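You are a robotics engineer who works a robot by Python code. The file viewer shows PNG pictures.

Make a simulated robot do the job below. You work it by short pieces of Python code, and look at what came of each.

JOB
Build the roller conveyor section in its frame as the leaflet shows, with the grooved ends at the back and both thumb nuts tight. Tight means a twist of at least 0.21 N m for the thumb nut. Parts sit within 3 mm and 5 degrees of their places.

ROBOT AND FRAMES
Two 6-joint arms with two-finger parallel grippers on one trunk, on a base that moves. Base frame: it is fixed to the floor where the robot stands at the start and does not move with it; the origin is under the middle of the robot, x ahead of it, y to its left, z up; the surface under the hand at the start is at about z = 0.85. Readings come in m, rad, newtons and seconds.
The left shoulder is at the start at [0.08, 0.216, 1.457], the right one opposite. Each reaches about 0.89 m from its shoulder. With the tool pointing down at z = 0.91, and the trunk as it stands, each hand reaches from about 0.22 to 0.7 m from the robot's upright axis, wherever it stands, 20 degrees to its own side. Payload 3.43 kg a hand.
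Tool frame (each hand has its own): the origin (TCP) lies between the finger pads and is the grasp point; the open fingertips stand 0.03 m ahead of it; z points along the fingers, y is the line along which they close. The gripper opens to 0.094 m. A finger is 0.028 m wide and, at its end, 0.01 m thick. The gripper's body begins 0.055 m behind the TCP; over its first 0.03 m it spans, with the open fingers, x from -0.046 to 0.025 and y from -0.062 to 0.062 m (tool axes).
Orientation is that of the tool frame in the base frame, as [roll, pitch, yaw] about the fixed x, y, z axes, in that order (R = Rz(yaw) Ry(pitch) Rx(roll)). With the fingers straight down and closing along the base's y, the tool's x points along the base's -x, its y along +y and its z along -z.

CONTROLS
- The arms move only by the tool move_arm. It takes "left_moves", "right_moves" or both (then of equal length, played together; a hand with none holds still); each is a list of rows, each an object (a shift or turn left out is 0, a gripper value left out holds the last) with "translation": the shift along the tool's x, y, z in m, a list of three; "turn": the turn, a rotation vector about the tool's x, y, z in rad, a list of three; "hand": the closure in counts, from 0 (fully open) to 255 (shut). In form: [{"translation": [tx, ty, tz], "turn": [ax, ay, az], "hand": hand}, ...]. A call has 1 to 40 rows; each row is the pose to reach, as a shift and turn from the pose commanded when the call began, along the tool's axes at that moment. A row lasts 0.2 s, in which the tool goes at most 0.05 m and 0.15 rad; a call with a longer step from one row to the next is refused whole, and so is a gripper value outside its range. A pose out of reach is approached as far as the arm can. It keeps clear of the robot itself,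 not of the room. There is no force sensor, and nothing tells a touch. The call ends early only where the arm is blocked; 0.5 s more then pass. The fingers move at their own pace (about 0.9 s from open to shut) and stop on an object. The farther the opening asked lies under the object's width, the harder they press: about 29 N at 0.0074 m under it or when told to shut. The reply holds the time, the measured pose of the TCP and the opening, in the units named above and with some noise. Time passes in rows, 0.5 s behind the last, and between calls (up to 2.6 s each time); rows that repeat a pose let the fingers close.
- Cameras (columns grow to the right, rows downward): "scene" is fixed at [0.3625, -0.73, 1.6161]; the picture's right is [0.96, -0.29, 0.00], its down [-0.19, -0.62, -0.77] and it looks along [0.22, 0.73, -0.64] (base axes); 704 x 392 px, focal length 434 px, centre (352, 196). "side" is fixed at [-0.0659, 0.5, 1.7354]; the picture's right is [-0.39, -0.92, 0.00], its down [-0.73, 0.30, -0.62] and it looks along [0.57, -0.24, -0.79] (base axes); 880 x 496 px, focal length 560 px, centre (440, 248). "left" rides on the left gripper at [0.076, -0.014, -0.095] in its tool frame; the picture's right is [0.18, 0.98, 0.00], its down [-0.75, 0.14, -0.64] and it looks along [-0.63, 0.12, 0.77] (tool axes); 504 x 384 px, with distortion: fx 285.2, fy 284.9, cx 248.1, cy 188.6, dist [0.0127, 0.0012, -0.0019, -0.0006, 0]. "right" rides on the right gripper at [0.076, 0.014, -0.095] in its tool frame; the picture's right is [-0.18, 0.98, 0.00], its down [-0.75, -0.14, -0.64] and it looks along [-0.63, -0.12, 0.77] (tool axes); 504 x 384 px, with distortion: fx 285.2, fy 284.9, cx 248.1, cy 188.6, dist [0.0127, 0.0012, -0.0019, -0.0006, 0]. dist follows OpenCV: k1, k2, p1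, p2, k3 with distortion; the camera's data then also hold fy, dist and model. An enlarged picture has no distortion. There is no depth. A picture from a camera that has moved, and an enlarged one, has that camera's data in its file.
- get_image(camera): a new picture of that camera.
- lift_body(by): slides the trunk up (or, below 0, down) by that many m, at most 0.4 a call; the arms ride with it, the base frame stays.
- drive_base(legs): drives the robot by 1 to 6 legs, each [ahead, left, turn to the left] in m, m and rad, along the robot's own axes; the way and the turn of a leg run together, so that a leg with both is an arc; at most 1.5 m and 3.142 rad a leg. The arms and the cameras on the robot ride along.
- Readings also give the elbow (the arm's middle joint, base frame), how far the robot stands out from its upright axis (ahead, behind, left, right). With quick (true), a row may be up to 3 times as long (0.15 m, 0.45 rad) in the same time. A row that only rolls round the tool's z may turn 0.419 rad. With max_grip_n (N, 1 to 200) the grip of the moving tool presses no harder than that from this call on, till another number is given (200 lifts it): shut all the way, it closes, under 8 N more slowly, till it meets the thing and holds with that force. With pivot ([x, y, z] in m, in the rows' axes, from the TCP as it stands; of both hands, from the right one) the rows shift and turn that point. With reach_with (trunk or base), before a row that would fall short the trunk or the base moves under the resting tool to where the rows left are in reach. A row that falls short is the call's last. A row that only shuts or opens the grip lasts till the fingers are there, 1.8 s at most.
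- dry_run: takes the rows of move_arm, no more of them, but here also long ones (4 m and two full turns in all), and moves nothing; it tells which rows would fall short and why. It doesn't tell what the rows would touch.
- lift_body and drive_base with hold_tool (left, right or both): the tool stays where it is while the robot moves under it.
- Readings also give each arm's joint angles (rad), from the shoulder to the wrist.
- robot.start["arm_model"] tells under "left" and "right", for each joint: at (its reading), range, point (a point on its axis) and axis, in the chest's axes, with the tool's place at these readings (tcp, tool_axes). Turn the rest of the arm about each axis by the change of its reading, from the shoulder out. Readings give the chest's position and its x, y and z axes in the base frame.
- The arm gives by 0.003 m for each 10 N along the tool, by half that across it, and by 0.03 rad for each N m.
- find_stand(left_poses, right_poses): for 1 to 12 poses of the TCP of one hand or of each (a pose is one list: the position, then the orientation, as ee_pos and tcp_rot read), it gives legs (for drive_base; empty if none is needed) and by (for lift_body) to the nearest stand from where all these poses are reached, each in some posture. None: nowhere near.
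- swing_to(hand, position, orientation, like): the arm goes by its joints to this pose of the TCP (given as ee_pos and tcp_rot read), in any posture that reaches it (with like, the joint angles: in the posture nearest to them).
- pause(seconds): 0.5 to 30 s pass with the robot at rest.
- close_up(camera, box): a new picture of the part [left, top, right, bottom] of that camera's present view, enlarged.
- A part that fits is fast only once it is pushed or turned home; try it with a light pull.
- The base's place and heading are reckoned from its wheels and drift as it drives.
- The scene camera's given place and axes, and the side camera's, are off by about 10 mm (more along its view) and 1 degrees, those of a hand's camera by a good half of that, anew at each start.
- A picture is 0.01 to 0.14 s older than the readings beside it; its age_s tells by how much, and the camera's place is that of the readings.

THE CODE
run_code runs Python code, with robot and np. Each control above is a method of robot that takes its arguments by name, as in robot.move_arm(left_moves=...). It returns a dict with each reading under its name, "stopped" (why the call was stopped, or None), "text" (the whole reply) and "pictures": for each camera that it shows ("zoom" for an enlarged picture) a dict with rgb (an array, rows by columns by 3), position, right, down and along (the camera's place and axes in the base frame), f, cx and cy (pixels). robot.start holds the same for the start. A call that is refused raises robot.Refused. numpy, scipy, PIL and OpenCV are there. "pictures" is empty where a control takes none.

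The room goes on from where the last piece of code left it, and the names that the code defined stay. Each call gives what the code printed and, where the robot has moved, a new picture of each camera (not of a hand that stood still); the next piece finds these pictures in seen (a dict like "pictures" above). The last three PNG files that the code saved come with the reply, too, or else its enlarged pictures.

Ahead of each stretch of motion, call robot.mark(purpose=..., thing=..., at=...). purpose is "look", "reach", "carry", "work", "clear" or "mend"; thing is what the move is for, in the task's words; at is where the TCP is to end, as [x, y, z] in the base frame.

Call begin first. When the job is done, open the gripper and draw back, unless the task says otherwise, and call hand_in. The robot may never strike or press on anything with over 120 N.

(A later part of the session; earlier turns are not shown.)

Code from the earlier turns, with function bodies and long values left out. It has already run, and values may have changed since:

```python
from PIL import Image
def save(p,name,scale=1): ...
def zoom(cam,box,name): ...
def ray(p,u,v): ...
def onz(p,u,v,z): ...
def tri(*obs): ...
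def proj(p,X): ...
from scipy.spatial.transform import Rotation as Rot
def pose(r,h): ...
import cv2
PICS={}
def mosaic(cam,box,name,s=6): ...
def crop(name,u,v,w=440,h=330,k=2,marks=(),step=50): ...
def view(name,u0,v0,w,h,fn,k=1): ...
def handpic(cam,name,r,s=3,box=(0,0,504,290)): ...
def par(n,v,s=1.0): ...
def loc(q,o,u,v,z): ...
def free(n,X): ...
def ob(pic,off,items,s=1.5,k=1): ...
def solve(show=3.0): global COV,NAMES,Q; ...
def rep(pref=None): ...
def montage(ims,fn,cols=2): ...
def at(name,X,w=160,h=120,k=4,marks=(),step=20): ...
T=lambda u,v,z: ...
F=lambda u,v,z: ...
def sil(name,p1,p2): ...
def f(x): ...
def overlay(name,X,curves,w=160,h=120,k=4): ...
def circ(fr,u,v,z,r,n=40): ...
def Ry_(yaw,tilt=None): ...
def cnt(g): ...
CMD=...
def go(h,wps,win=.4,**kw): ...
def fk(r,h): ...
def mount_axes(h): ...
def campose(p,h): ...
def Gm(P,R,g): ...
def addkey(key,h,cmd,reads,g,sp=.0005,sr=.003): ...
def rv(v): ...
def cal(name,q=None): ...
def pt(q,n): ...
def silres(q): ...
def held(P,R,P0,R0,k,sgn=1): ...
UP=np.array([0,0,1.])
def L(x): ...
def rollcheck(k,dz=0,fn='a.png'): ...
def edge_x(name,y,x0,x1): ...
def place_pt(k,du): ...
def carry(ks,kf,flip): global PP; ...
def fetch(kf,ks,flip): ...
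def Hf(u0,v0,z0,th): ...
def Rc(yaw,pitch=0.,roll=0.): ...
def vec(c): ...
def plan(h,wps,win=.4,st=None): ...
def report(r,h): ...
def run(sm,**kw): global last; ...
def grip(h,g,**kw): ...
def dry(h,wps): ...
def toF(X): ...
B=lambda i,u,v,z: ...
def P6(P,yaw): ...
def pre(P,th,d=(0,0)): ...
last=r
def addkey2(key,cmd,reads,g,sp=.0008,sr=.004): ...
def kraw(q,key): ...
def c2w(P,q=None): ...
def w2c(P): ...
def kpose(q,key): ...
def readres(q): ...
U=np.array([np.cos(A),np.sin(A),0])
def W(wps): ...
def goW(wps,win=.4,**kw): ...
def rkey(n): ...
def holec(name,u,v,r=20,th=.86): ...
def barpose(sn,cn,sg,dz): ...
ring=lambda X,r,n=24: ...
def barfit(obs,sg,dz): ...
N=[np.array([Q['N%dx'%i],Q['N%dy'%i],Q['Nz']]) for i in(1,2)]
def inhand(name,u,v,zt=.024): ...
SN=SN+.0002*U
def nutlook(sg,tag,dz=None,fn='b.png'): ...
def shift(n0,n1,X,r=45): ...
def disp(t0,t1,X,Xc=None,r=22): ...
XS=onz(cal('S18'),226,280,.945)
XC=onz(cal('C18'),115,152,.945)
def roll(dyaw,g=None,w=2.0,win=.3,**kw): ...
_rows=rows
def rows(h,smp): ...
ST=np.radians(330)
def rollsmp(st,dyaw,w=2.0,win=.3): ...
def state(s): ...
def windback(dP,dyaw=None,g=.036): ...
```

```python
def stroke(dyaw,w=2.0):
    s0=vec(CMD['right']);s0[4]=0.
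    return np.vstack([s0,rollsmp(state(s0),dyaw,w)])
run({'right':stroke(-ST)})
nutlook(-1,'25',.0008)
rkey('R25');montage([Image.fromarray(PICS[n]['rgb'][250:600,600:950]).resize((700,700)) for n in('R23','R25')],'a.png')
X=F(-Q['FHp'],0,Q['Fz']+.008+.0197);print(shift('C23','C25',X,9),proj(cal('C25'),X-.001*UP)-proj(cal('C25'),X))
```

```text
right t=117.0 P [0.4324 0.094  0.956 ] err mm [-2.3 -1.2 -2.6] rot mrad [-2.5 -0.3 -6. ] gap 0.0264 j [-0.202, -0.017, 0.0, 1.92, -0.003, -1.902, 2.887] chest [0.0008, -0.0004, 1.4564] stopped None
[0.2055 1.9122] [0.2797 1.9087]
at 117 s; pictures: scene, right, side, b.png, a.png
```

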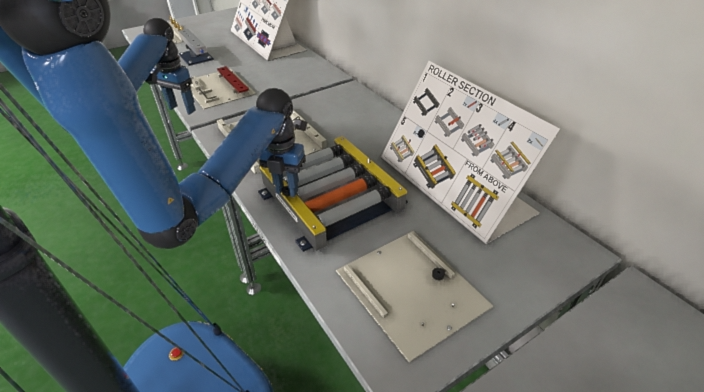

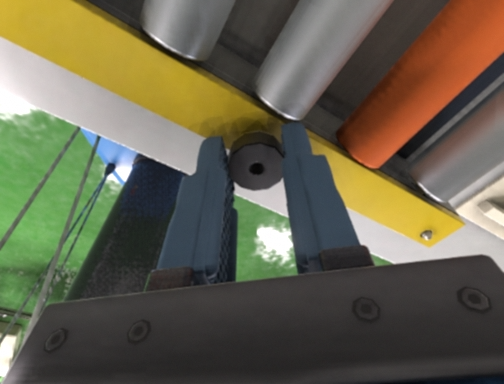

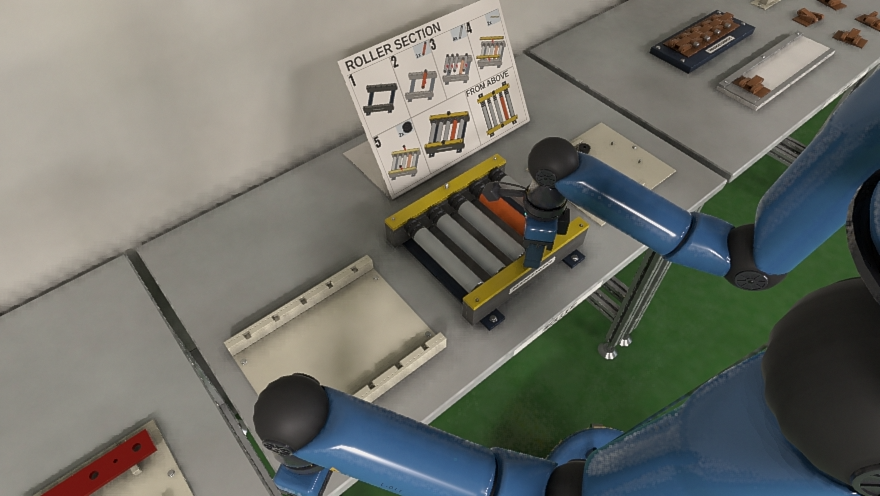

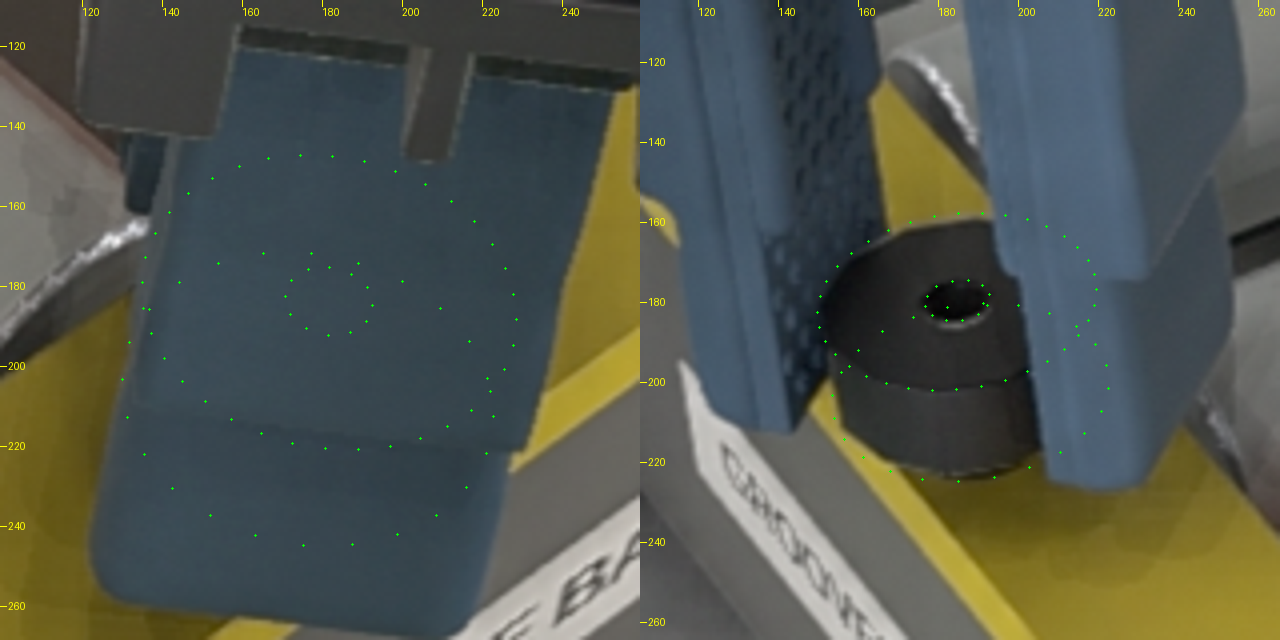

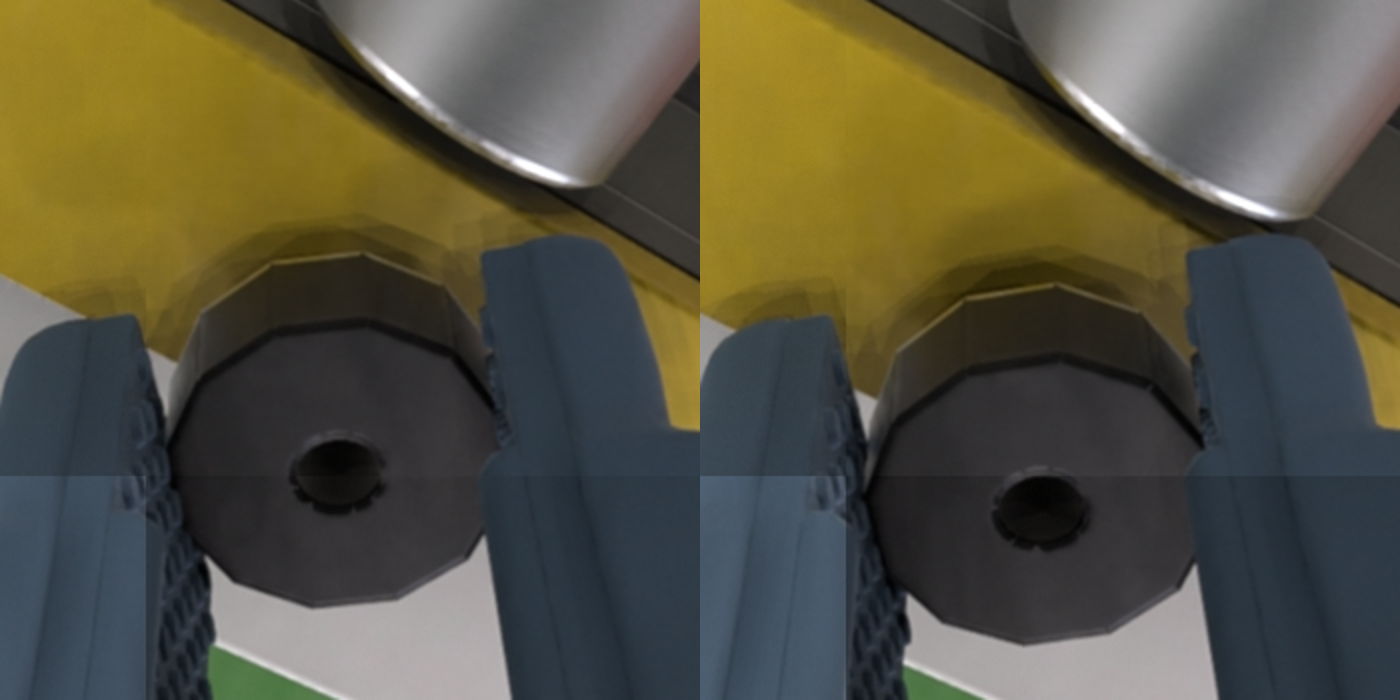

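```python
def yawerr():
    c=CMD['right'];Rcmd=Rc(c['yaw']);e1=Rot.from_matrix(pose(last,'right')[1]@Rcmd.T).as_rotvec()[2]
    e2=Rot.from_matrix(campose(robot.get_image(camera='right')['pictures']['right'],'right')[1]@Rcmd.T).as_rotvec()[2]
    return round(e1*1000,1),round(e2*1000,1)
wb=windback(-.0009*UP)
s0=wb[-1].copy();s0[4]=0.
run({'right':np.vstack([wb,s0,rollsmp(state(s0),-np.radians(150))])});print(yawerr())
for i in range(2):
    if np.mean(yawerr())>3: break
    run({'right':rollsmp(CMD['right'],-np.radians(90),1.6)});print(yawerr())
nutlook(-1,'26',0)
rkey('R26');montage([Image.fromarray(PICS[n]['rgb'][250:600,600:950]).resize((700,700)) for n in('R25','R26')],'a.png')
print(shift('C25','C26',X-.001*UP,9))
```

```text
right t=124.4 P [0.431  0.0932 0.9582] err mm [-3.7 -2.   0.5] rot mrad [-5.1  1.3 -4.4] gap 0.0269 j [-0.201, -0.016, 0.0, 1.925, -0.002, -1.913, -0.258] chest [-0.0012, -0.0008, 1.4561] stopped None
(np.float64(-4.4), np.float64(-2.4))
right t=126.1 P [0.431  0.0951 0.9586] err mm [-3.7 -0.1  0.9] rot mrad [-6.7  1.8 -4.8] gap 0.0269 j [-0.202, -0.016, 0.0, 1.922, -0.002, -1.911, 1.312] chest [-0.0012, -0.0, 1.4565] stopped None
(np.float64(-4.8), np.float64(-2.7))
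right t=128.2 P [0.4322 0.095  0.9589] err mm [-2.5 -0.2  1.2] rot mrad [-2.9  1.1  1. ] gap 0.0269 j [-0.202, -0.016, 0.0, 1.922, -0.002, -1.908, 2.88] chest [0.0009, -0.0008, 1.4562] stopped None
(np.float64(1.0), np.float64(3.1))
[0.2224 1.8062]
at 128 s; pictures: scene, side, b.png, a.png
```

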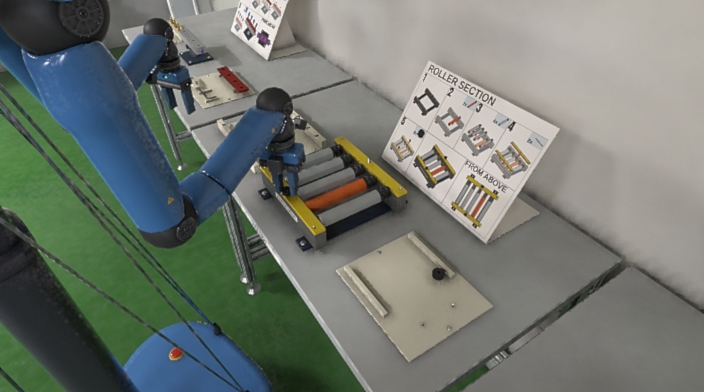

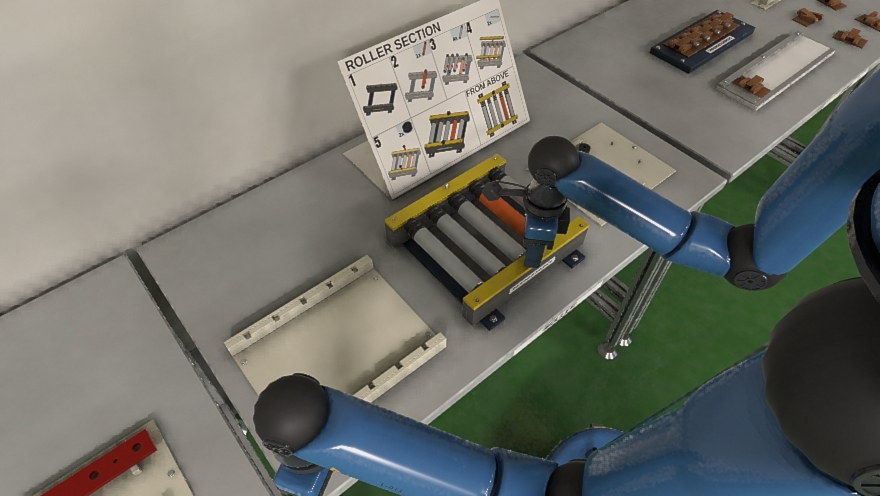

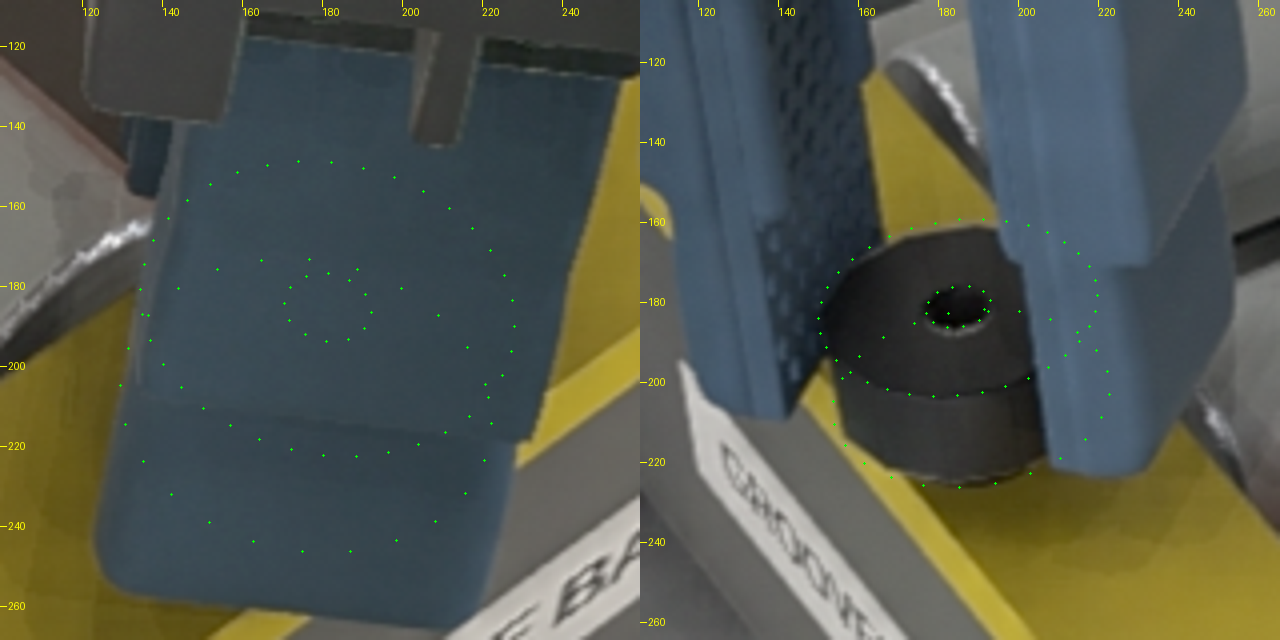

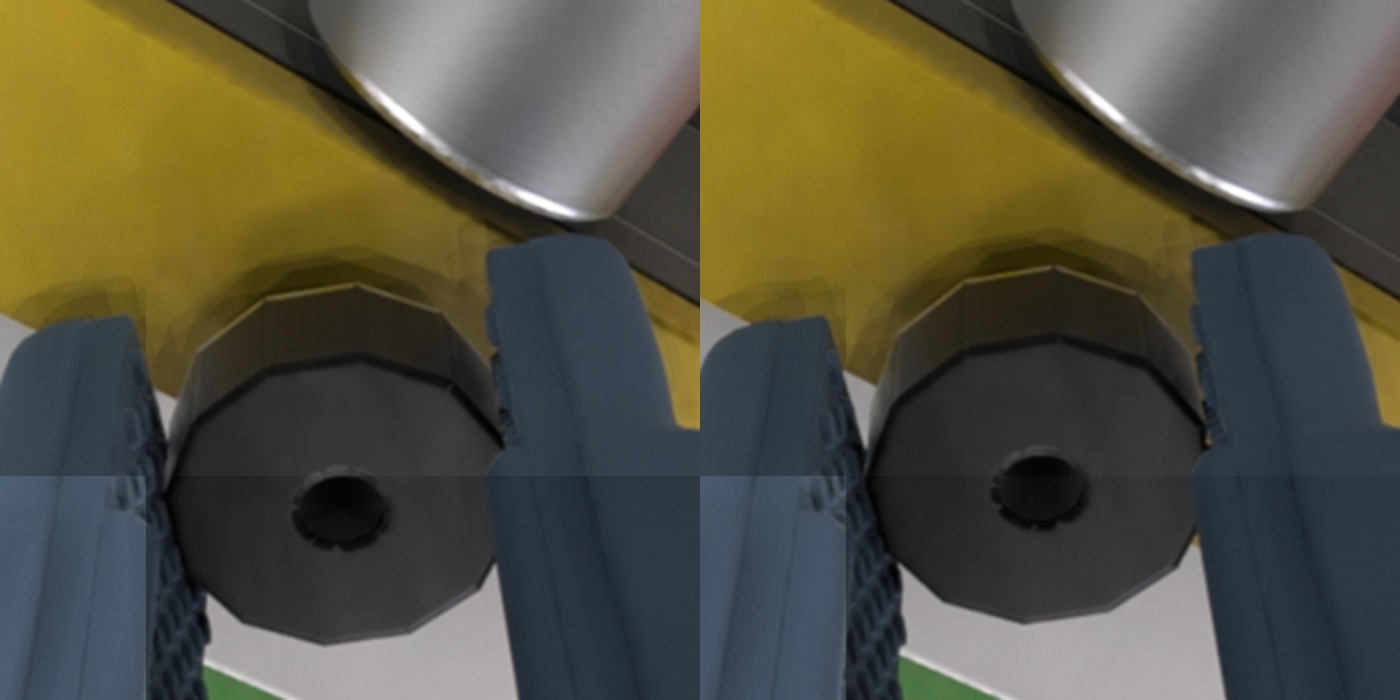

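```python
wb=windback(-.0005*UP,np.radians(180))
s0=wb[-1].copy();s0[4]=0.
run({'right':np.vstack([wb,s0,rollsmp(state(s0),-np.radians(30),1.0)])});print(yawerr())
def nutangle(name=None):
    p=robot.close_up(camera='right',box=[214,128,298,192])['pictures']['zoom'];p['cam']='right';p['key']='r26';PICS['nz']=p;return Image.fromarray((255*(p['rgb']/255.)**.6).astype(np.uint8))
ims=[nutangle()];montage(ims,'a.png')
```

```text
right t=134.1 P [0.432  0.0935 0.9566] err mm [-2.7 -1.7 -0.6] rot mrad [-4.5 -3.5  0.2] gap 0.0268 j [-0.201, -0.014, 0.0, 1.918, -0.002, -1.906, 0.262] chest [0.0007, -0.0009, 1.4562] stopped None
(np.float64(0.2), np.float64(0.7))
at 134 s; pictures: scene, right, side, a.png
```

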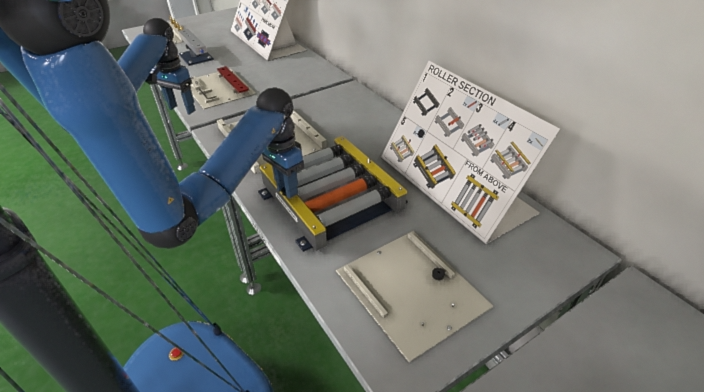

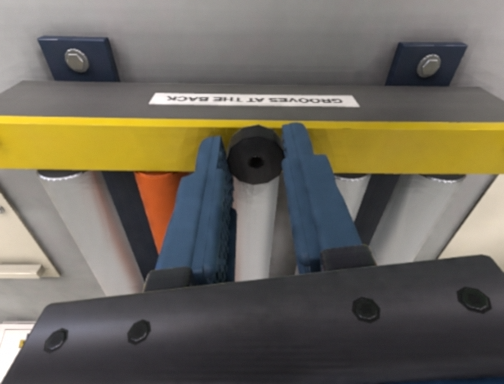

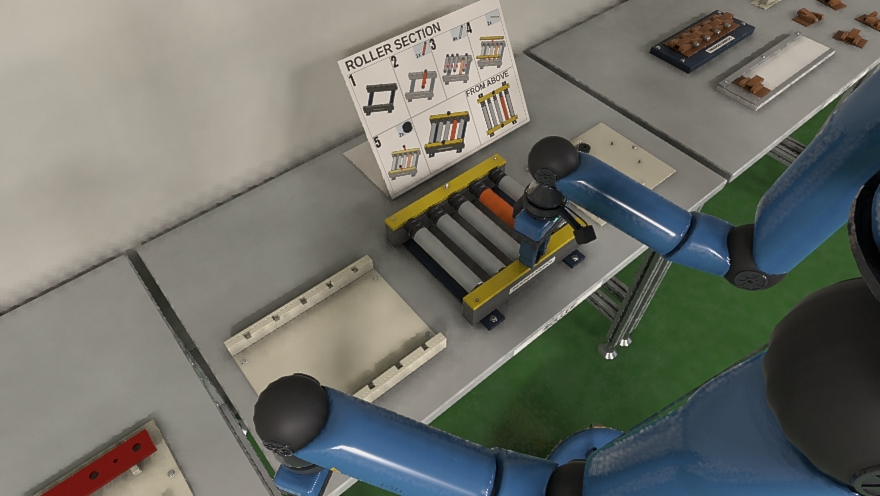

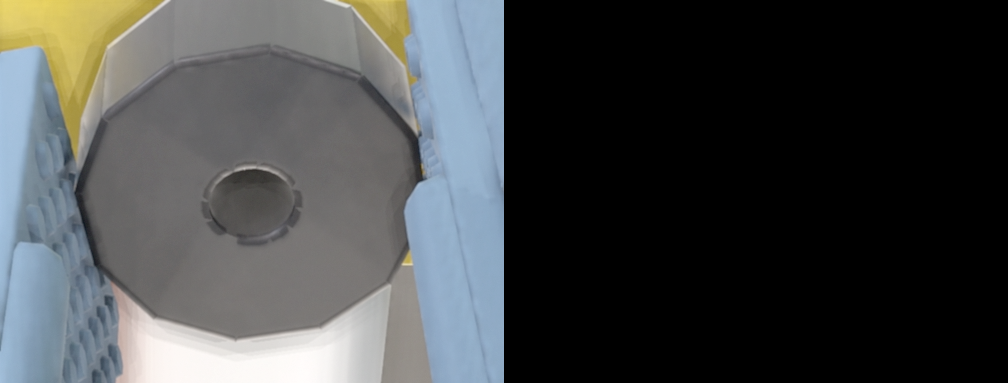

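```python
for i in range(3):
    run({'right':rollsmp(CMD['right'],-np.radians(40),1.0)});e=yawerr();print(e);ims.append(nutangle())
    if np.mean(e)>6: break
montage(ims,'a.png')
```

```text
right t=135.5 P [0.4326 0.0941 0.9571] err mm [-2.1 -1.1 -0.1] rot mrad [-2.  -1.6  2.1] gap 0.0269 j [-0.201, -0.016, 0.0, 1.92, -0.005, -1.906, 0.958] chest [0.001, -0.0011, 1.4561] stopped None
(np.float64(2.1), np.float64(0.7))
right t=136.8 P [0.4322 0.0936 0.957 ] err mm [-2.5 -1.6 -0.2] rot mrad [-9.3 -2.8 -0.8] gap 0.0269 j [-0.204, -0.014, 0.0, 1.916, -0.01, -1.908, 1.66] chest [-0.0005, -0.0018, 1.457] stopped None
(np.float64(-0.8), np.float64(-0.3))
right t=138.1 P [0.4311 0.0924 0.9571] err mm [-3.6 -2.8 -0.1] rot mrad [-3.9  2.7 -2.6] gap 0.0269 j [-0.201, -0.016, 0.0, 1.92, -0.005, -1.908, 2.356] chest [-0.0005, -0.0014, 1.4568] stopped None
(np.float64(-2.6), np.float64(-0.1))
at 138 s; pictures: scene, right, side, a.png
```

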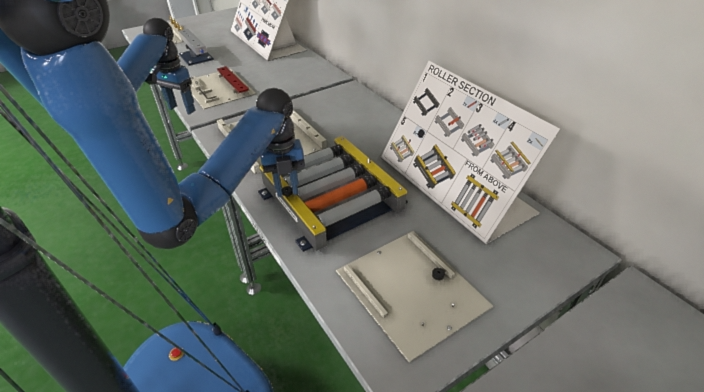

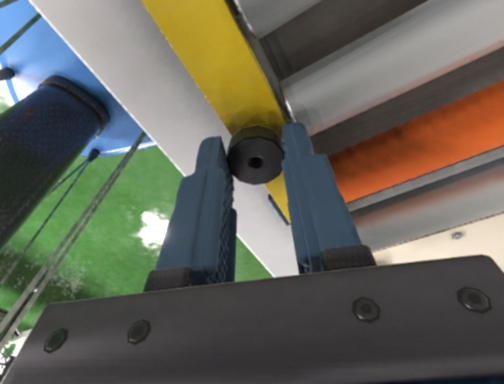

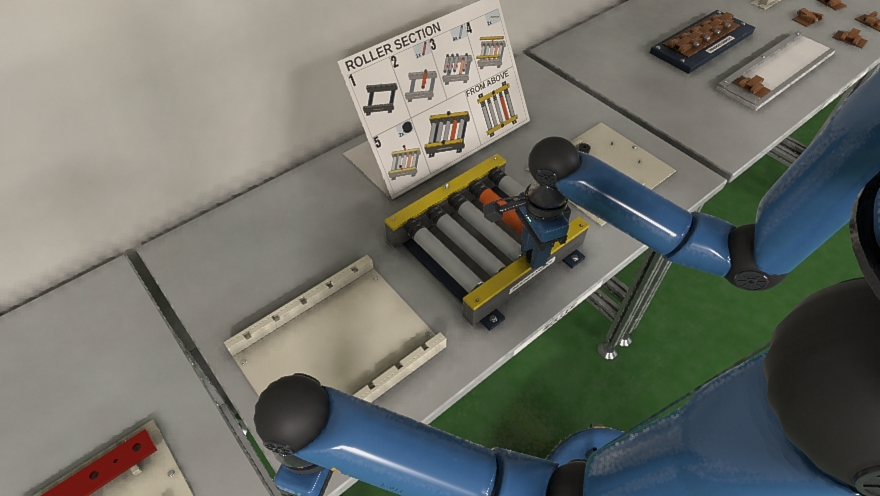

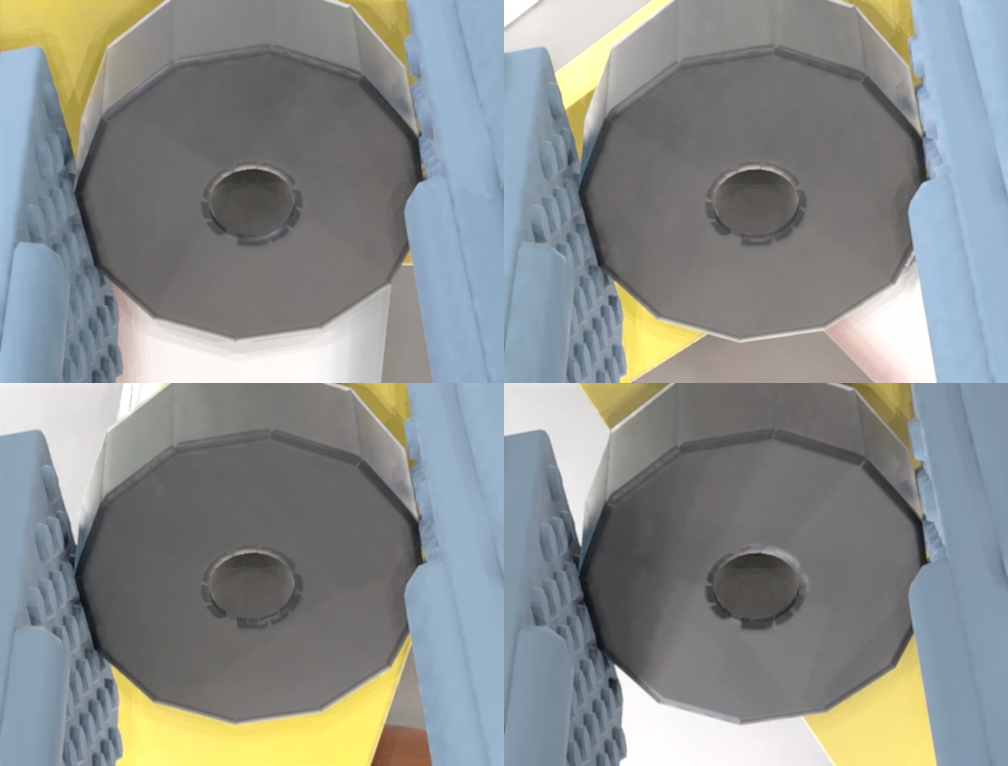

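```python
nutlook(-1,'27',-.0005)
print(shift('C26','C27',X-.002*UP,9))
X0=F(-Q['FHp'],0,Q['Fz']+.008)
mosaic('scene',[370,255,455,320],'C15b')
def bright(im,g=.7): return Image.fromarray((255*(np.asarray(im)/255.)**g).astype(np.uint8))
montage([bright(at('C27',X0+.008*UP,110,100,6)),bright(at('C26',X0+.008*UP,110,100,6)),bright(at('S27',X0+.008*UP,130,120,5)),bright(at('S0',N[0]-.008*UP,110,100,6))],'a.png')
```

```text
[-0.0343  0.7213]
at 138 s; pictures: b.png, a.png
```

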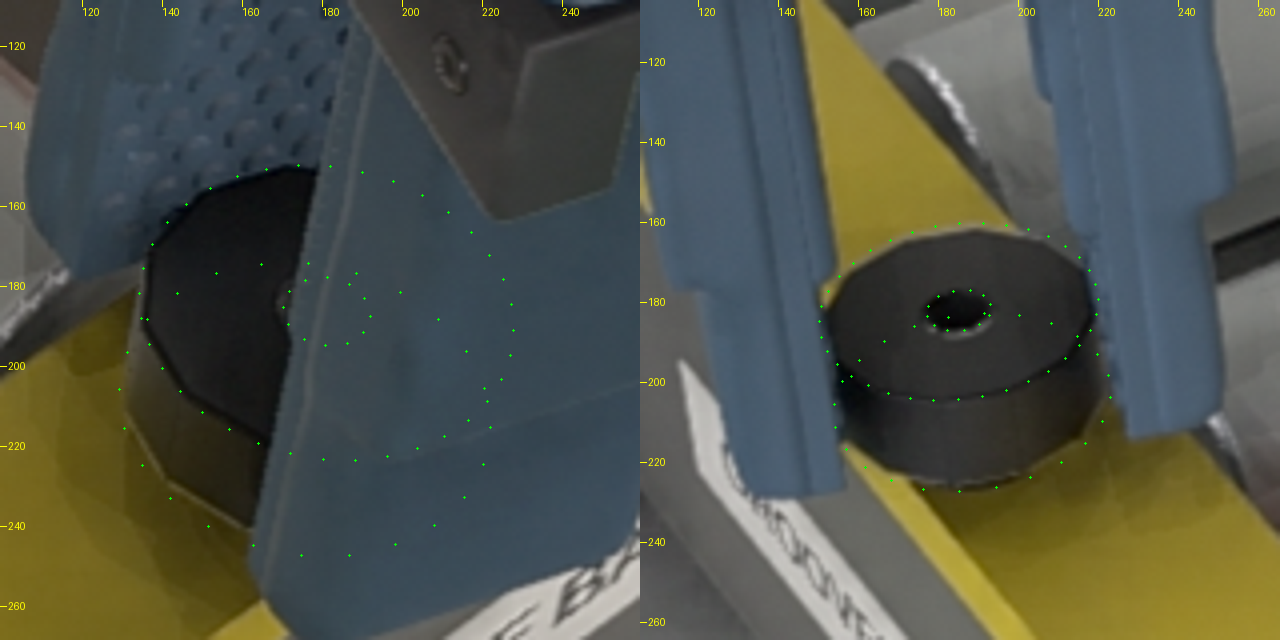

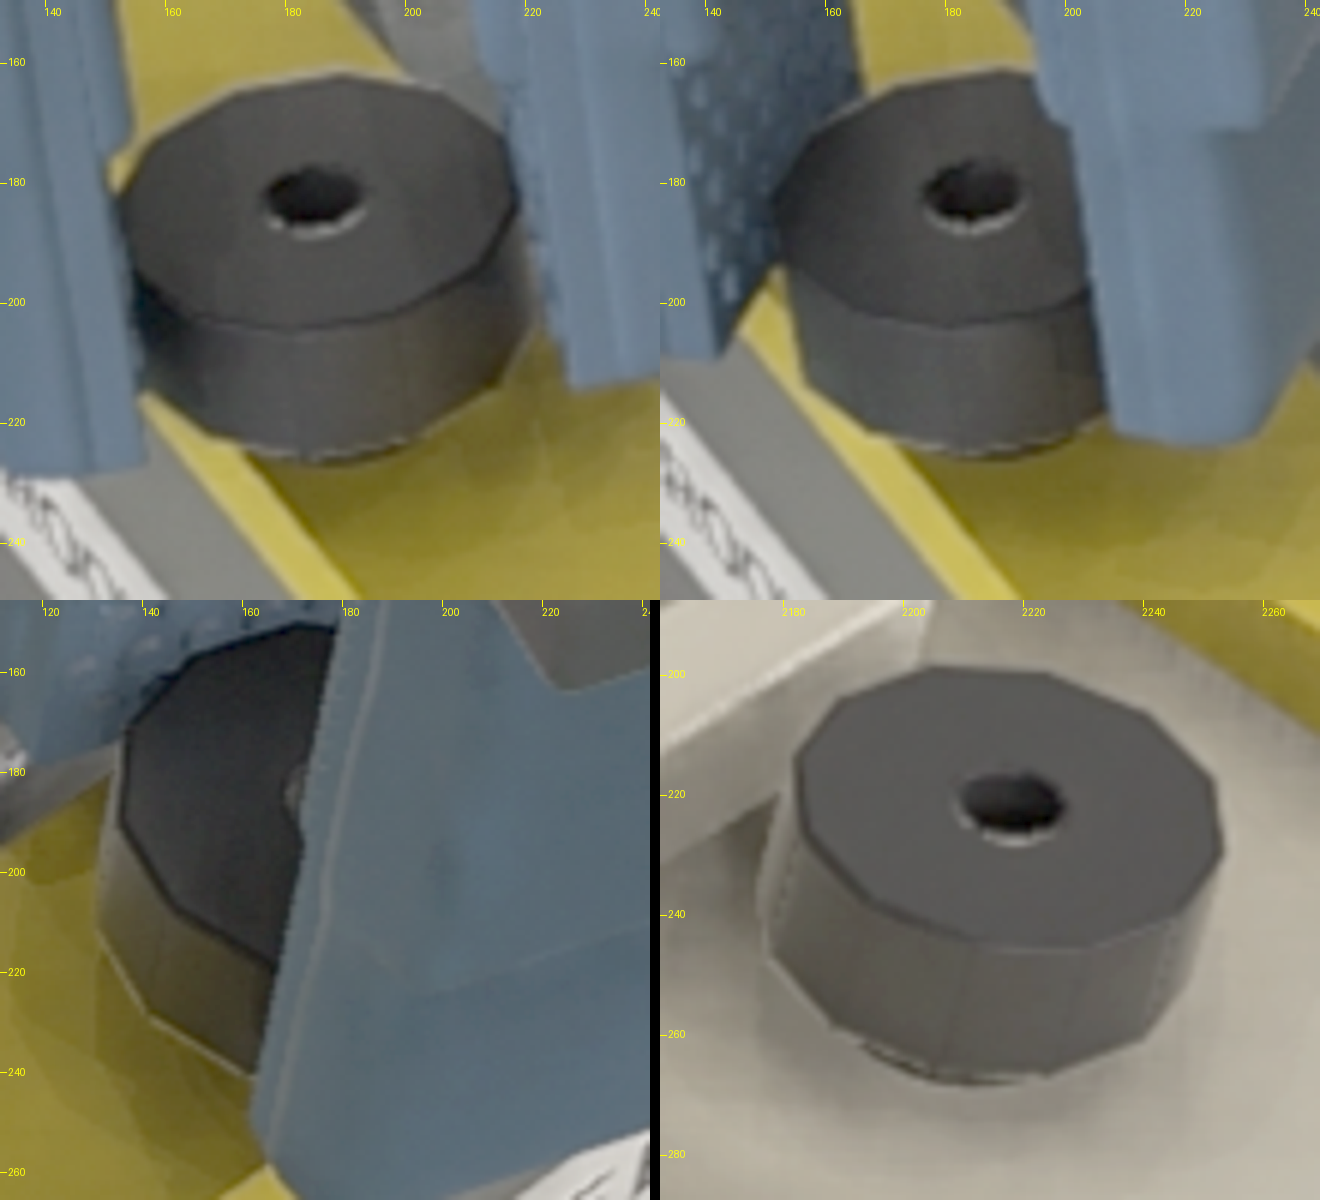

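```python
ims=[]
for n,Xc in (('C9',B(2,-Q['BL'],-Q['Bi'],Q['B2z'])),('C9',B(1,Q['BL'],-Q['Bi'],Q['B1z'])),('S0',B(1,-Q['BL'],Q['Bo'],Q['B1z'])),('S17',F(Q['FHp']-Q['Bi'],Q['BL'],Q['Fz']+.008)),('S16',F(-Q['FHp']-Q['Bo'],Q['BL'],Q['Fz']+.008)),('S16',F(-Q['FHp']-Q['Bo'],-Q['BL'],Q['Fz']+.008))):
    ims.append(at(n,Xc-.004*UP,50,50,10,[Xc,Xc-.008*UP],10))
montage(ims,'a.png',3)
h=[(cal(n),*holec(n,*proj(cal(n),N[0]),13,.6)) for n in('S15','C15')];print(tri(*h))
```

```text
(array([ 0.7027, -0.2002,  0.871 ]), [0.0001, 0.0001])
at 138 s; pictures: a.png
```

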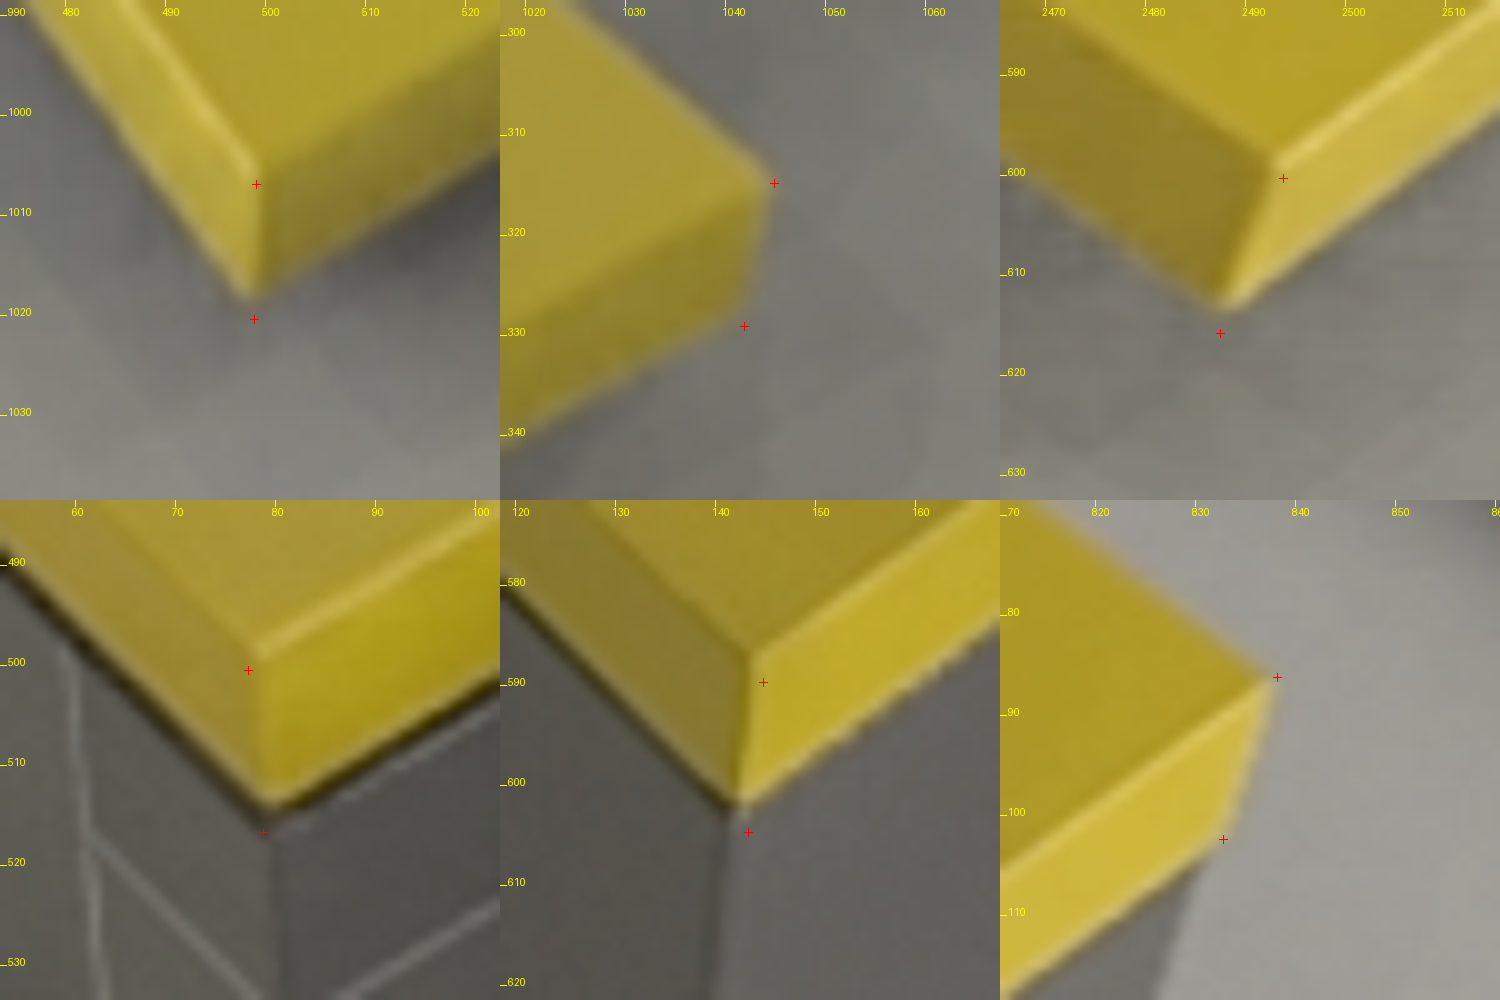

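```python
def nutphase():
    """turn of the twelve-sided nut in the hand (deg, modulo 30), from its edges"""
    im=nutangle();p=PICS['nz'];c=cal(p);P,R=kpose(Q,'r26')
    g=cv2.GaussianBlur(p['rgb'].astype(np.float32).mean(2),(0,0),1.2);g=np.log(g+8)
    gx=cv2.Sobel(g,cv2.CV_32F,1,0);gy=cv2.Sobel(g,cv2.CV_32F,0,1)
    yy,xx=np.mgrid[:g.shape[0],:g.shape[1]]
    d=(c['along'][None,None]+c['right']*((xx-c['cx'])/c['f'])[...,None]+c['down']*((yy-c['cy'])/c['f'])[...,None])@R
    o=R.T@(c['position']-P);Xp=o+d*((.022-o[2])/d[...,2])[...,None]
    Jx=np.gradient(Xp[...,0]);Jy=np.gradient(Xp[...,1])
    det=Jx[1]*Jy[0]-Jx[0]*Jy[1];ax=(Jy[0]*gx-Jy[1]*gy)/det;ay=(-Jx[0]*gx+Jx[1]*gy)/det
    rr=np.hypot(Xp[...,0],Xp[...,1]);m=(rr>.011)&(rr<.016)&(abs(Xp[...,1])<.009)
    wgt=(ax**2+ay**2)*m;z=(wgt*np.exp(12j*np.arctan2(ay,ax))).sum()/wgt.sum()
    return round(float(np.degrees(np.angle(z))/12),1),round(float(abs(z)),2),im
ph0=nutphase();print(ph0[:2])
wb=windback(-.0005*UP,np.radians(300))
s0=wb[-1].copy();s0[4]=0.
run({'right':np.vstack([wb,s0,rollsmp(state(s0),-np.radians(45),1.2)])});e=yawerr();ph=nutphase();print(e,ph[:2]);ims=[ph[2]]
for i in range(5):
    if np.mean(e)>5 or abs(ph[0]-ph0[0])>3: break
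    run({'right':rollsmp(CMD['right'],-np.radians(45),1.2)});e=yawerr();ph=nutphase();print(e,ph[:2]);ims.append(ph[2])
montage(ims,'a.png',3)
```

```text
(0.8, 0.67)
right t=144.3 P [0.4329 0.0936 0.9559] err mm [-1.8 -1.6 -0.8] rot mrad [-2.9  2.9 -0. ] gap 0.0263 j [-0.199, -0.017, 0.0, 1.916, -0.003, -1.899, -2.096] chest [0.0003, -0.0002, 1.4559] stopped None
(np.float64(-0.0), np.float64(0.2)) (0.1, 0.62)
right t=145.6 P [0.4324 0.094  0.9551] err mm [-2.3 -1.2 -1.6] rot mrad [-6.3 -5.2 -7.6] gap 0.0262 j [-0.202, -0.021, 0.0, 1.918, -0.007, -1.899, -1.304] chest [0.0005, -0.0006, 1.456] stopped None
(np.float64(-7.6), np.float64(-5.2)) (-0.4, 0.49)
right t=147.5 P [0.4317 0.0932 0.9543] err mm [-3.  -2.  -2.4] rot mrad [-5.2 -0.1 -1.2] gap 0.0254 j [-0.202, -0.019, 0.0, 1.916, -0.003, -1.899, -0.522] chest [-0.0011, -0.0, 1.4557] stopped None
(np.float64(-1.2), np.float64(1.0)) (-5.3, 0.65)
at 148 s; pictures: scene, right, side, a.png
```

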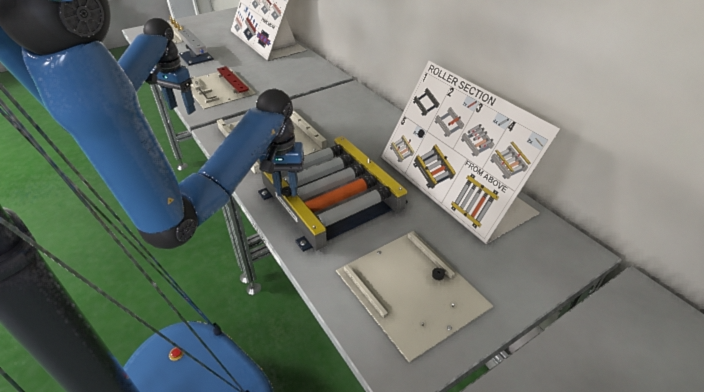

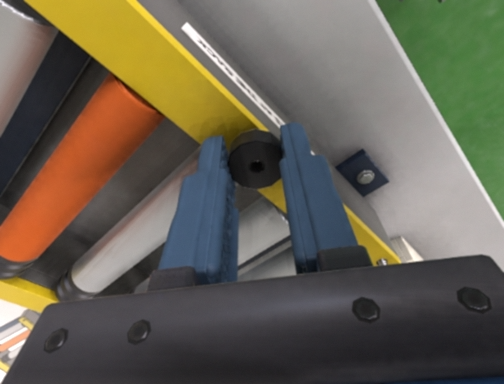

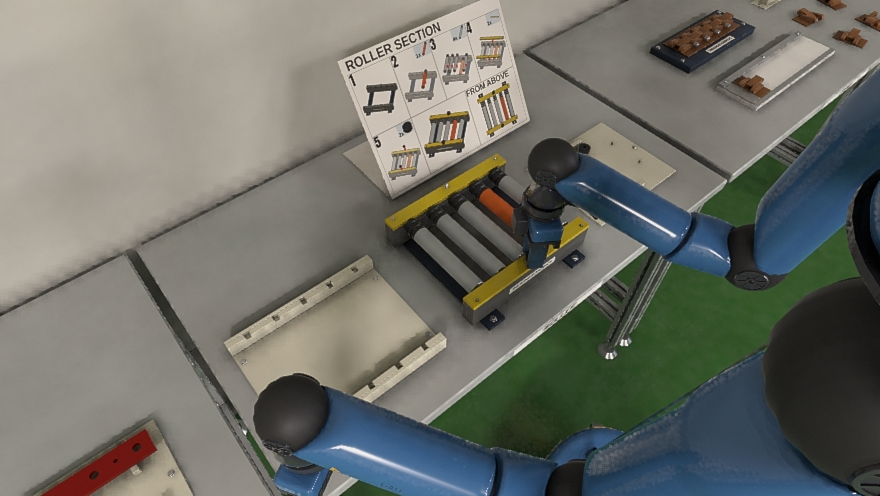

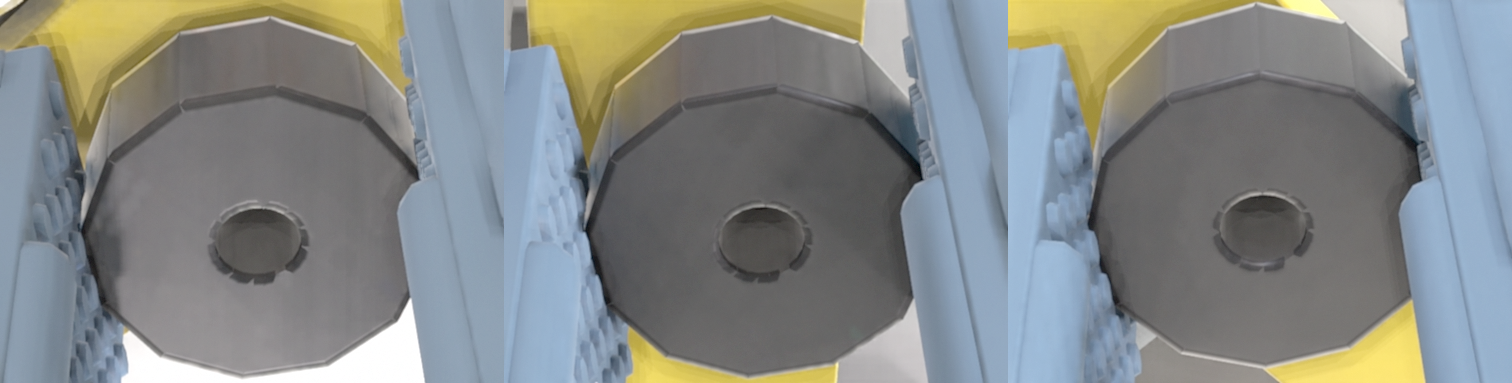

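```python
nutlook(-1,'28',-.0008,'b.png')
s0=vec(CMD['right']);s0[4]=0.
run({'right':np.vstack([s0,rollsmp(state(s0),-np.radians(12),.5)])},max_grip_n=200);e=yawerr();ph=nutphase();print(e,ph[:2]);ims=[ims[-1],ph[2]]
montage(ims,'a.png',2)
```

```text
right t=148.8 P [0.4317 0.0933 0.9543] err mm [-3.  -1.9 -2.4] rot mrad [-6.5  0.6  1.2] gap 0.0249 j [-0.202, -0.019, 0.0, 1.916, -0.005, -1.901, -0.314] chest [-0.001, -0.0, 1.4557] stopped None
(np.float64(1.2), np.float64(2.2)) (-5.5, 0.68)
at 149 s; pictures: scene, right, side, b.png, a.png
```

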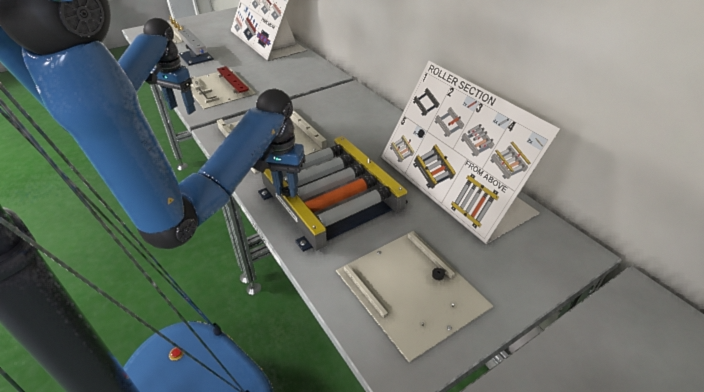

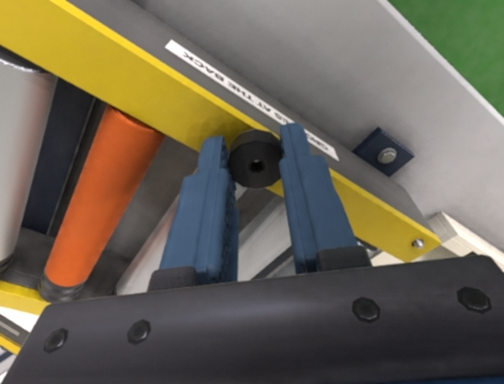

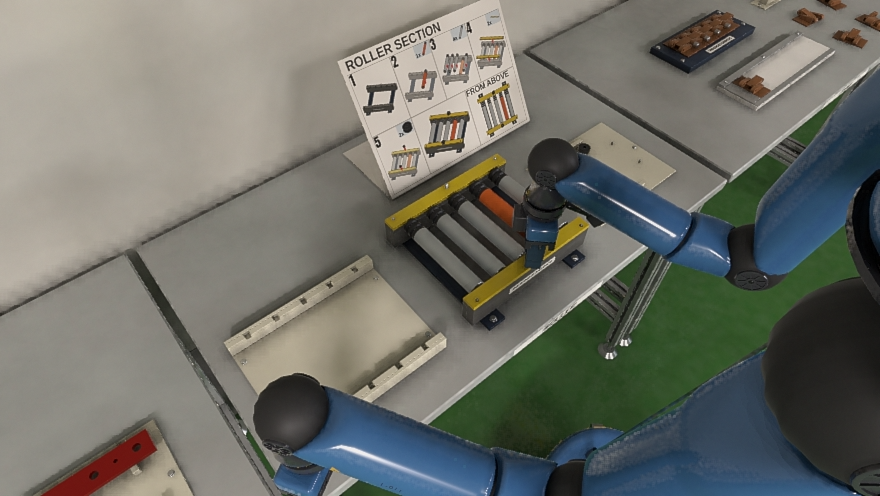

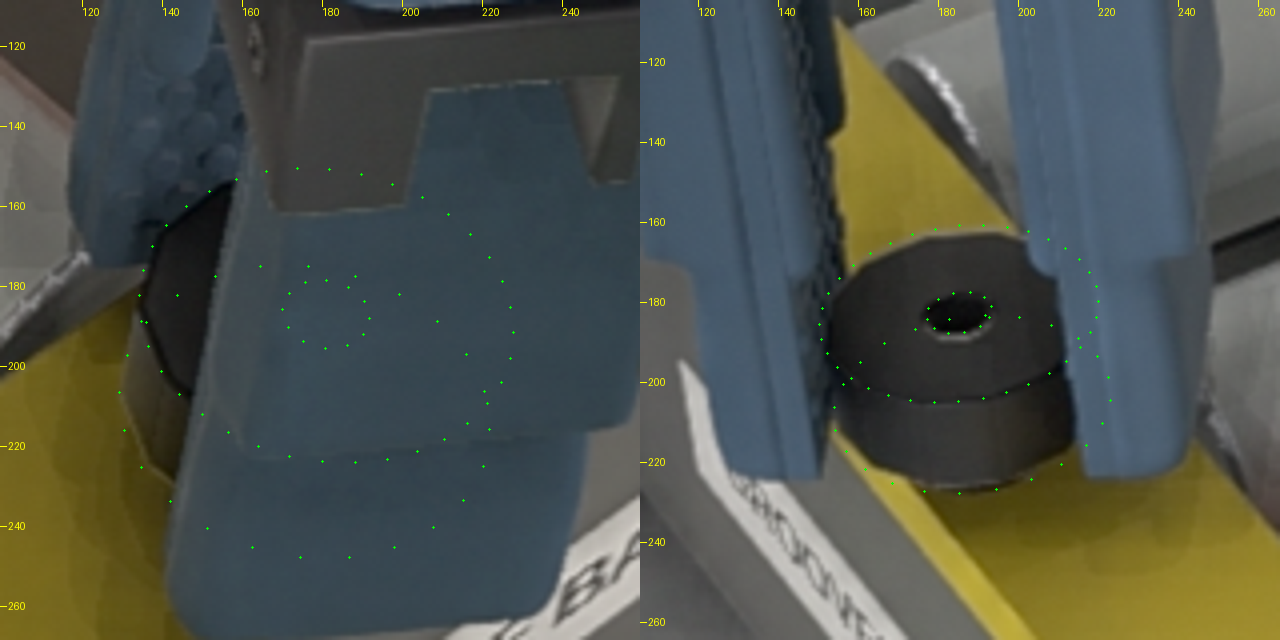

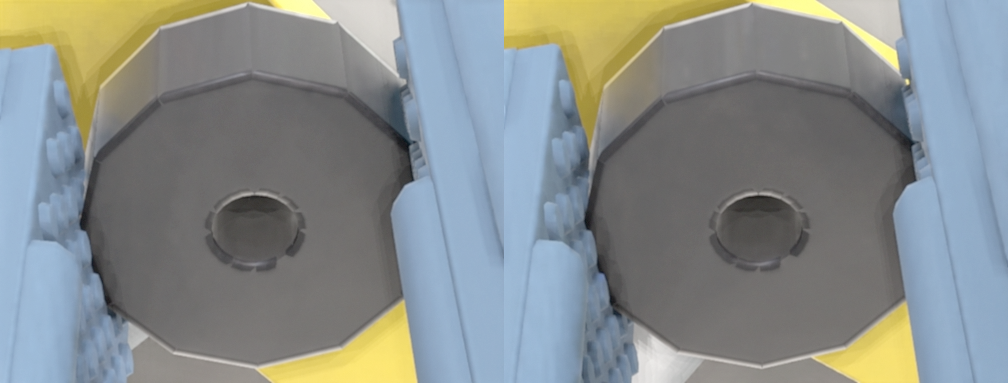

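```python
ph0=ph;ims=[]
for i in range(6):
    run({'right':rollsmp(CMD['right'],-np.radians(20),.7)});e=yawerr();ph=nutphase();print(e,ph[:2]);ims.append(ph[2])
    if np.mean(e)>10 or abs(ph[0]-ph0[0])>3: break
montage(ims,'a.png',3)
```

```text
right t=149.9 P [0.4318 0.0933 0.9542] err mm [-2.9 -1.9 -2.5] rot mrad [-3.9  0.5  3.3] gap 0.0249 j [-0.202, -0.019, 0.0, 1.915, -0.003, -1.901, 0.033] chest [-0.001, 0.0001, 1.4557] stopped None
(np.float64(3.3), np.float64(3.7)) (-5.5, 0.66)
right t=150.9 P [0.4318 0.0932 0.9542] err mm [-2.9 -2.  -2.5] rot mrad [-3.9  2.8 -0.6] gap 0.0249 j [-0.199, -0.019, 0.0, 1.915, -0.002, -1.899, 0.384] chest [-0.0002, 0.0009, 1.4556] stopped None
(np.float64(-0.6), np.float64(1.2)) (-5.7, 0.64)
right t=152.0 P [0.4318 0.0931 0.9541] err mm [-2.9 -2.1 -2.6] rot mrad [-1.6  2.  -1.6] gap 0.0249 j [-0.199, -0.019, 0.0, 1.916, 0.0, -1.897, 0.733] chest [0.0002, 0.0004, 1.4555] stopped None
(np.float64(-1.6), np.float64(1.2)) (-5.8, 0.61)
right t=153.1 P [0.4317 0.0931 0.9541] err mm [-3.  -2.1 -2.6] rot mrad [ 3.1 -2.1 -4.7] gap 0.0249 j [-0.201, -0.023, 0.0, 1.92, 0.0, -1.894, 1.086] chest [0.0013, 0.0008, 1.4561] stopped None
(np.float64(-4.7), np.float64(-2.9)) (-5.9, 0.6)
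right t=154.2 P [0.4317 0.0931 0.9541] err mm [-3.  -2.1 -2.6] rot mrad [ 0.6 -1.8 -6.6] gap 0.0249 j [-0.201, -0.021, 0.0, 1.918, 0.0, -1.895, 1.436] chest [-0.0003, 0.0006, 1.4573] stopped None
(np.float64(-6.6), np.float64(-3.8)) (-6.2, 0.57)
right t=155.3 P [0.4318 0.0931 0.954 ] err mm [-2.9 -2.1 -2.7] rot mrad [-1.2 -0.  -5.6] gap 0.0249 j [-0.201, -0.021, 0.0, 1.918, 0.0, -1.895, 1.784] chest [-0.0001, 0.0008, 1.4573] stopped None
(np.float64(-5.6), np.float64(-3.6)) (-5.9, 0.66)
at 155 s; pictures: scene, right, side, a.png
```

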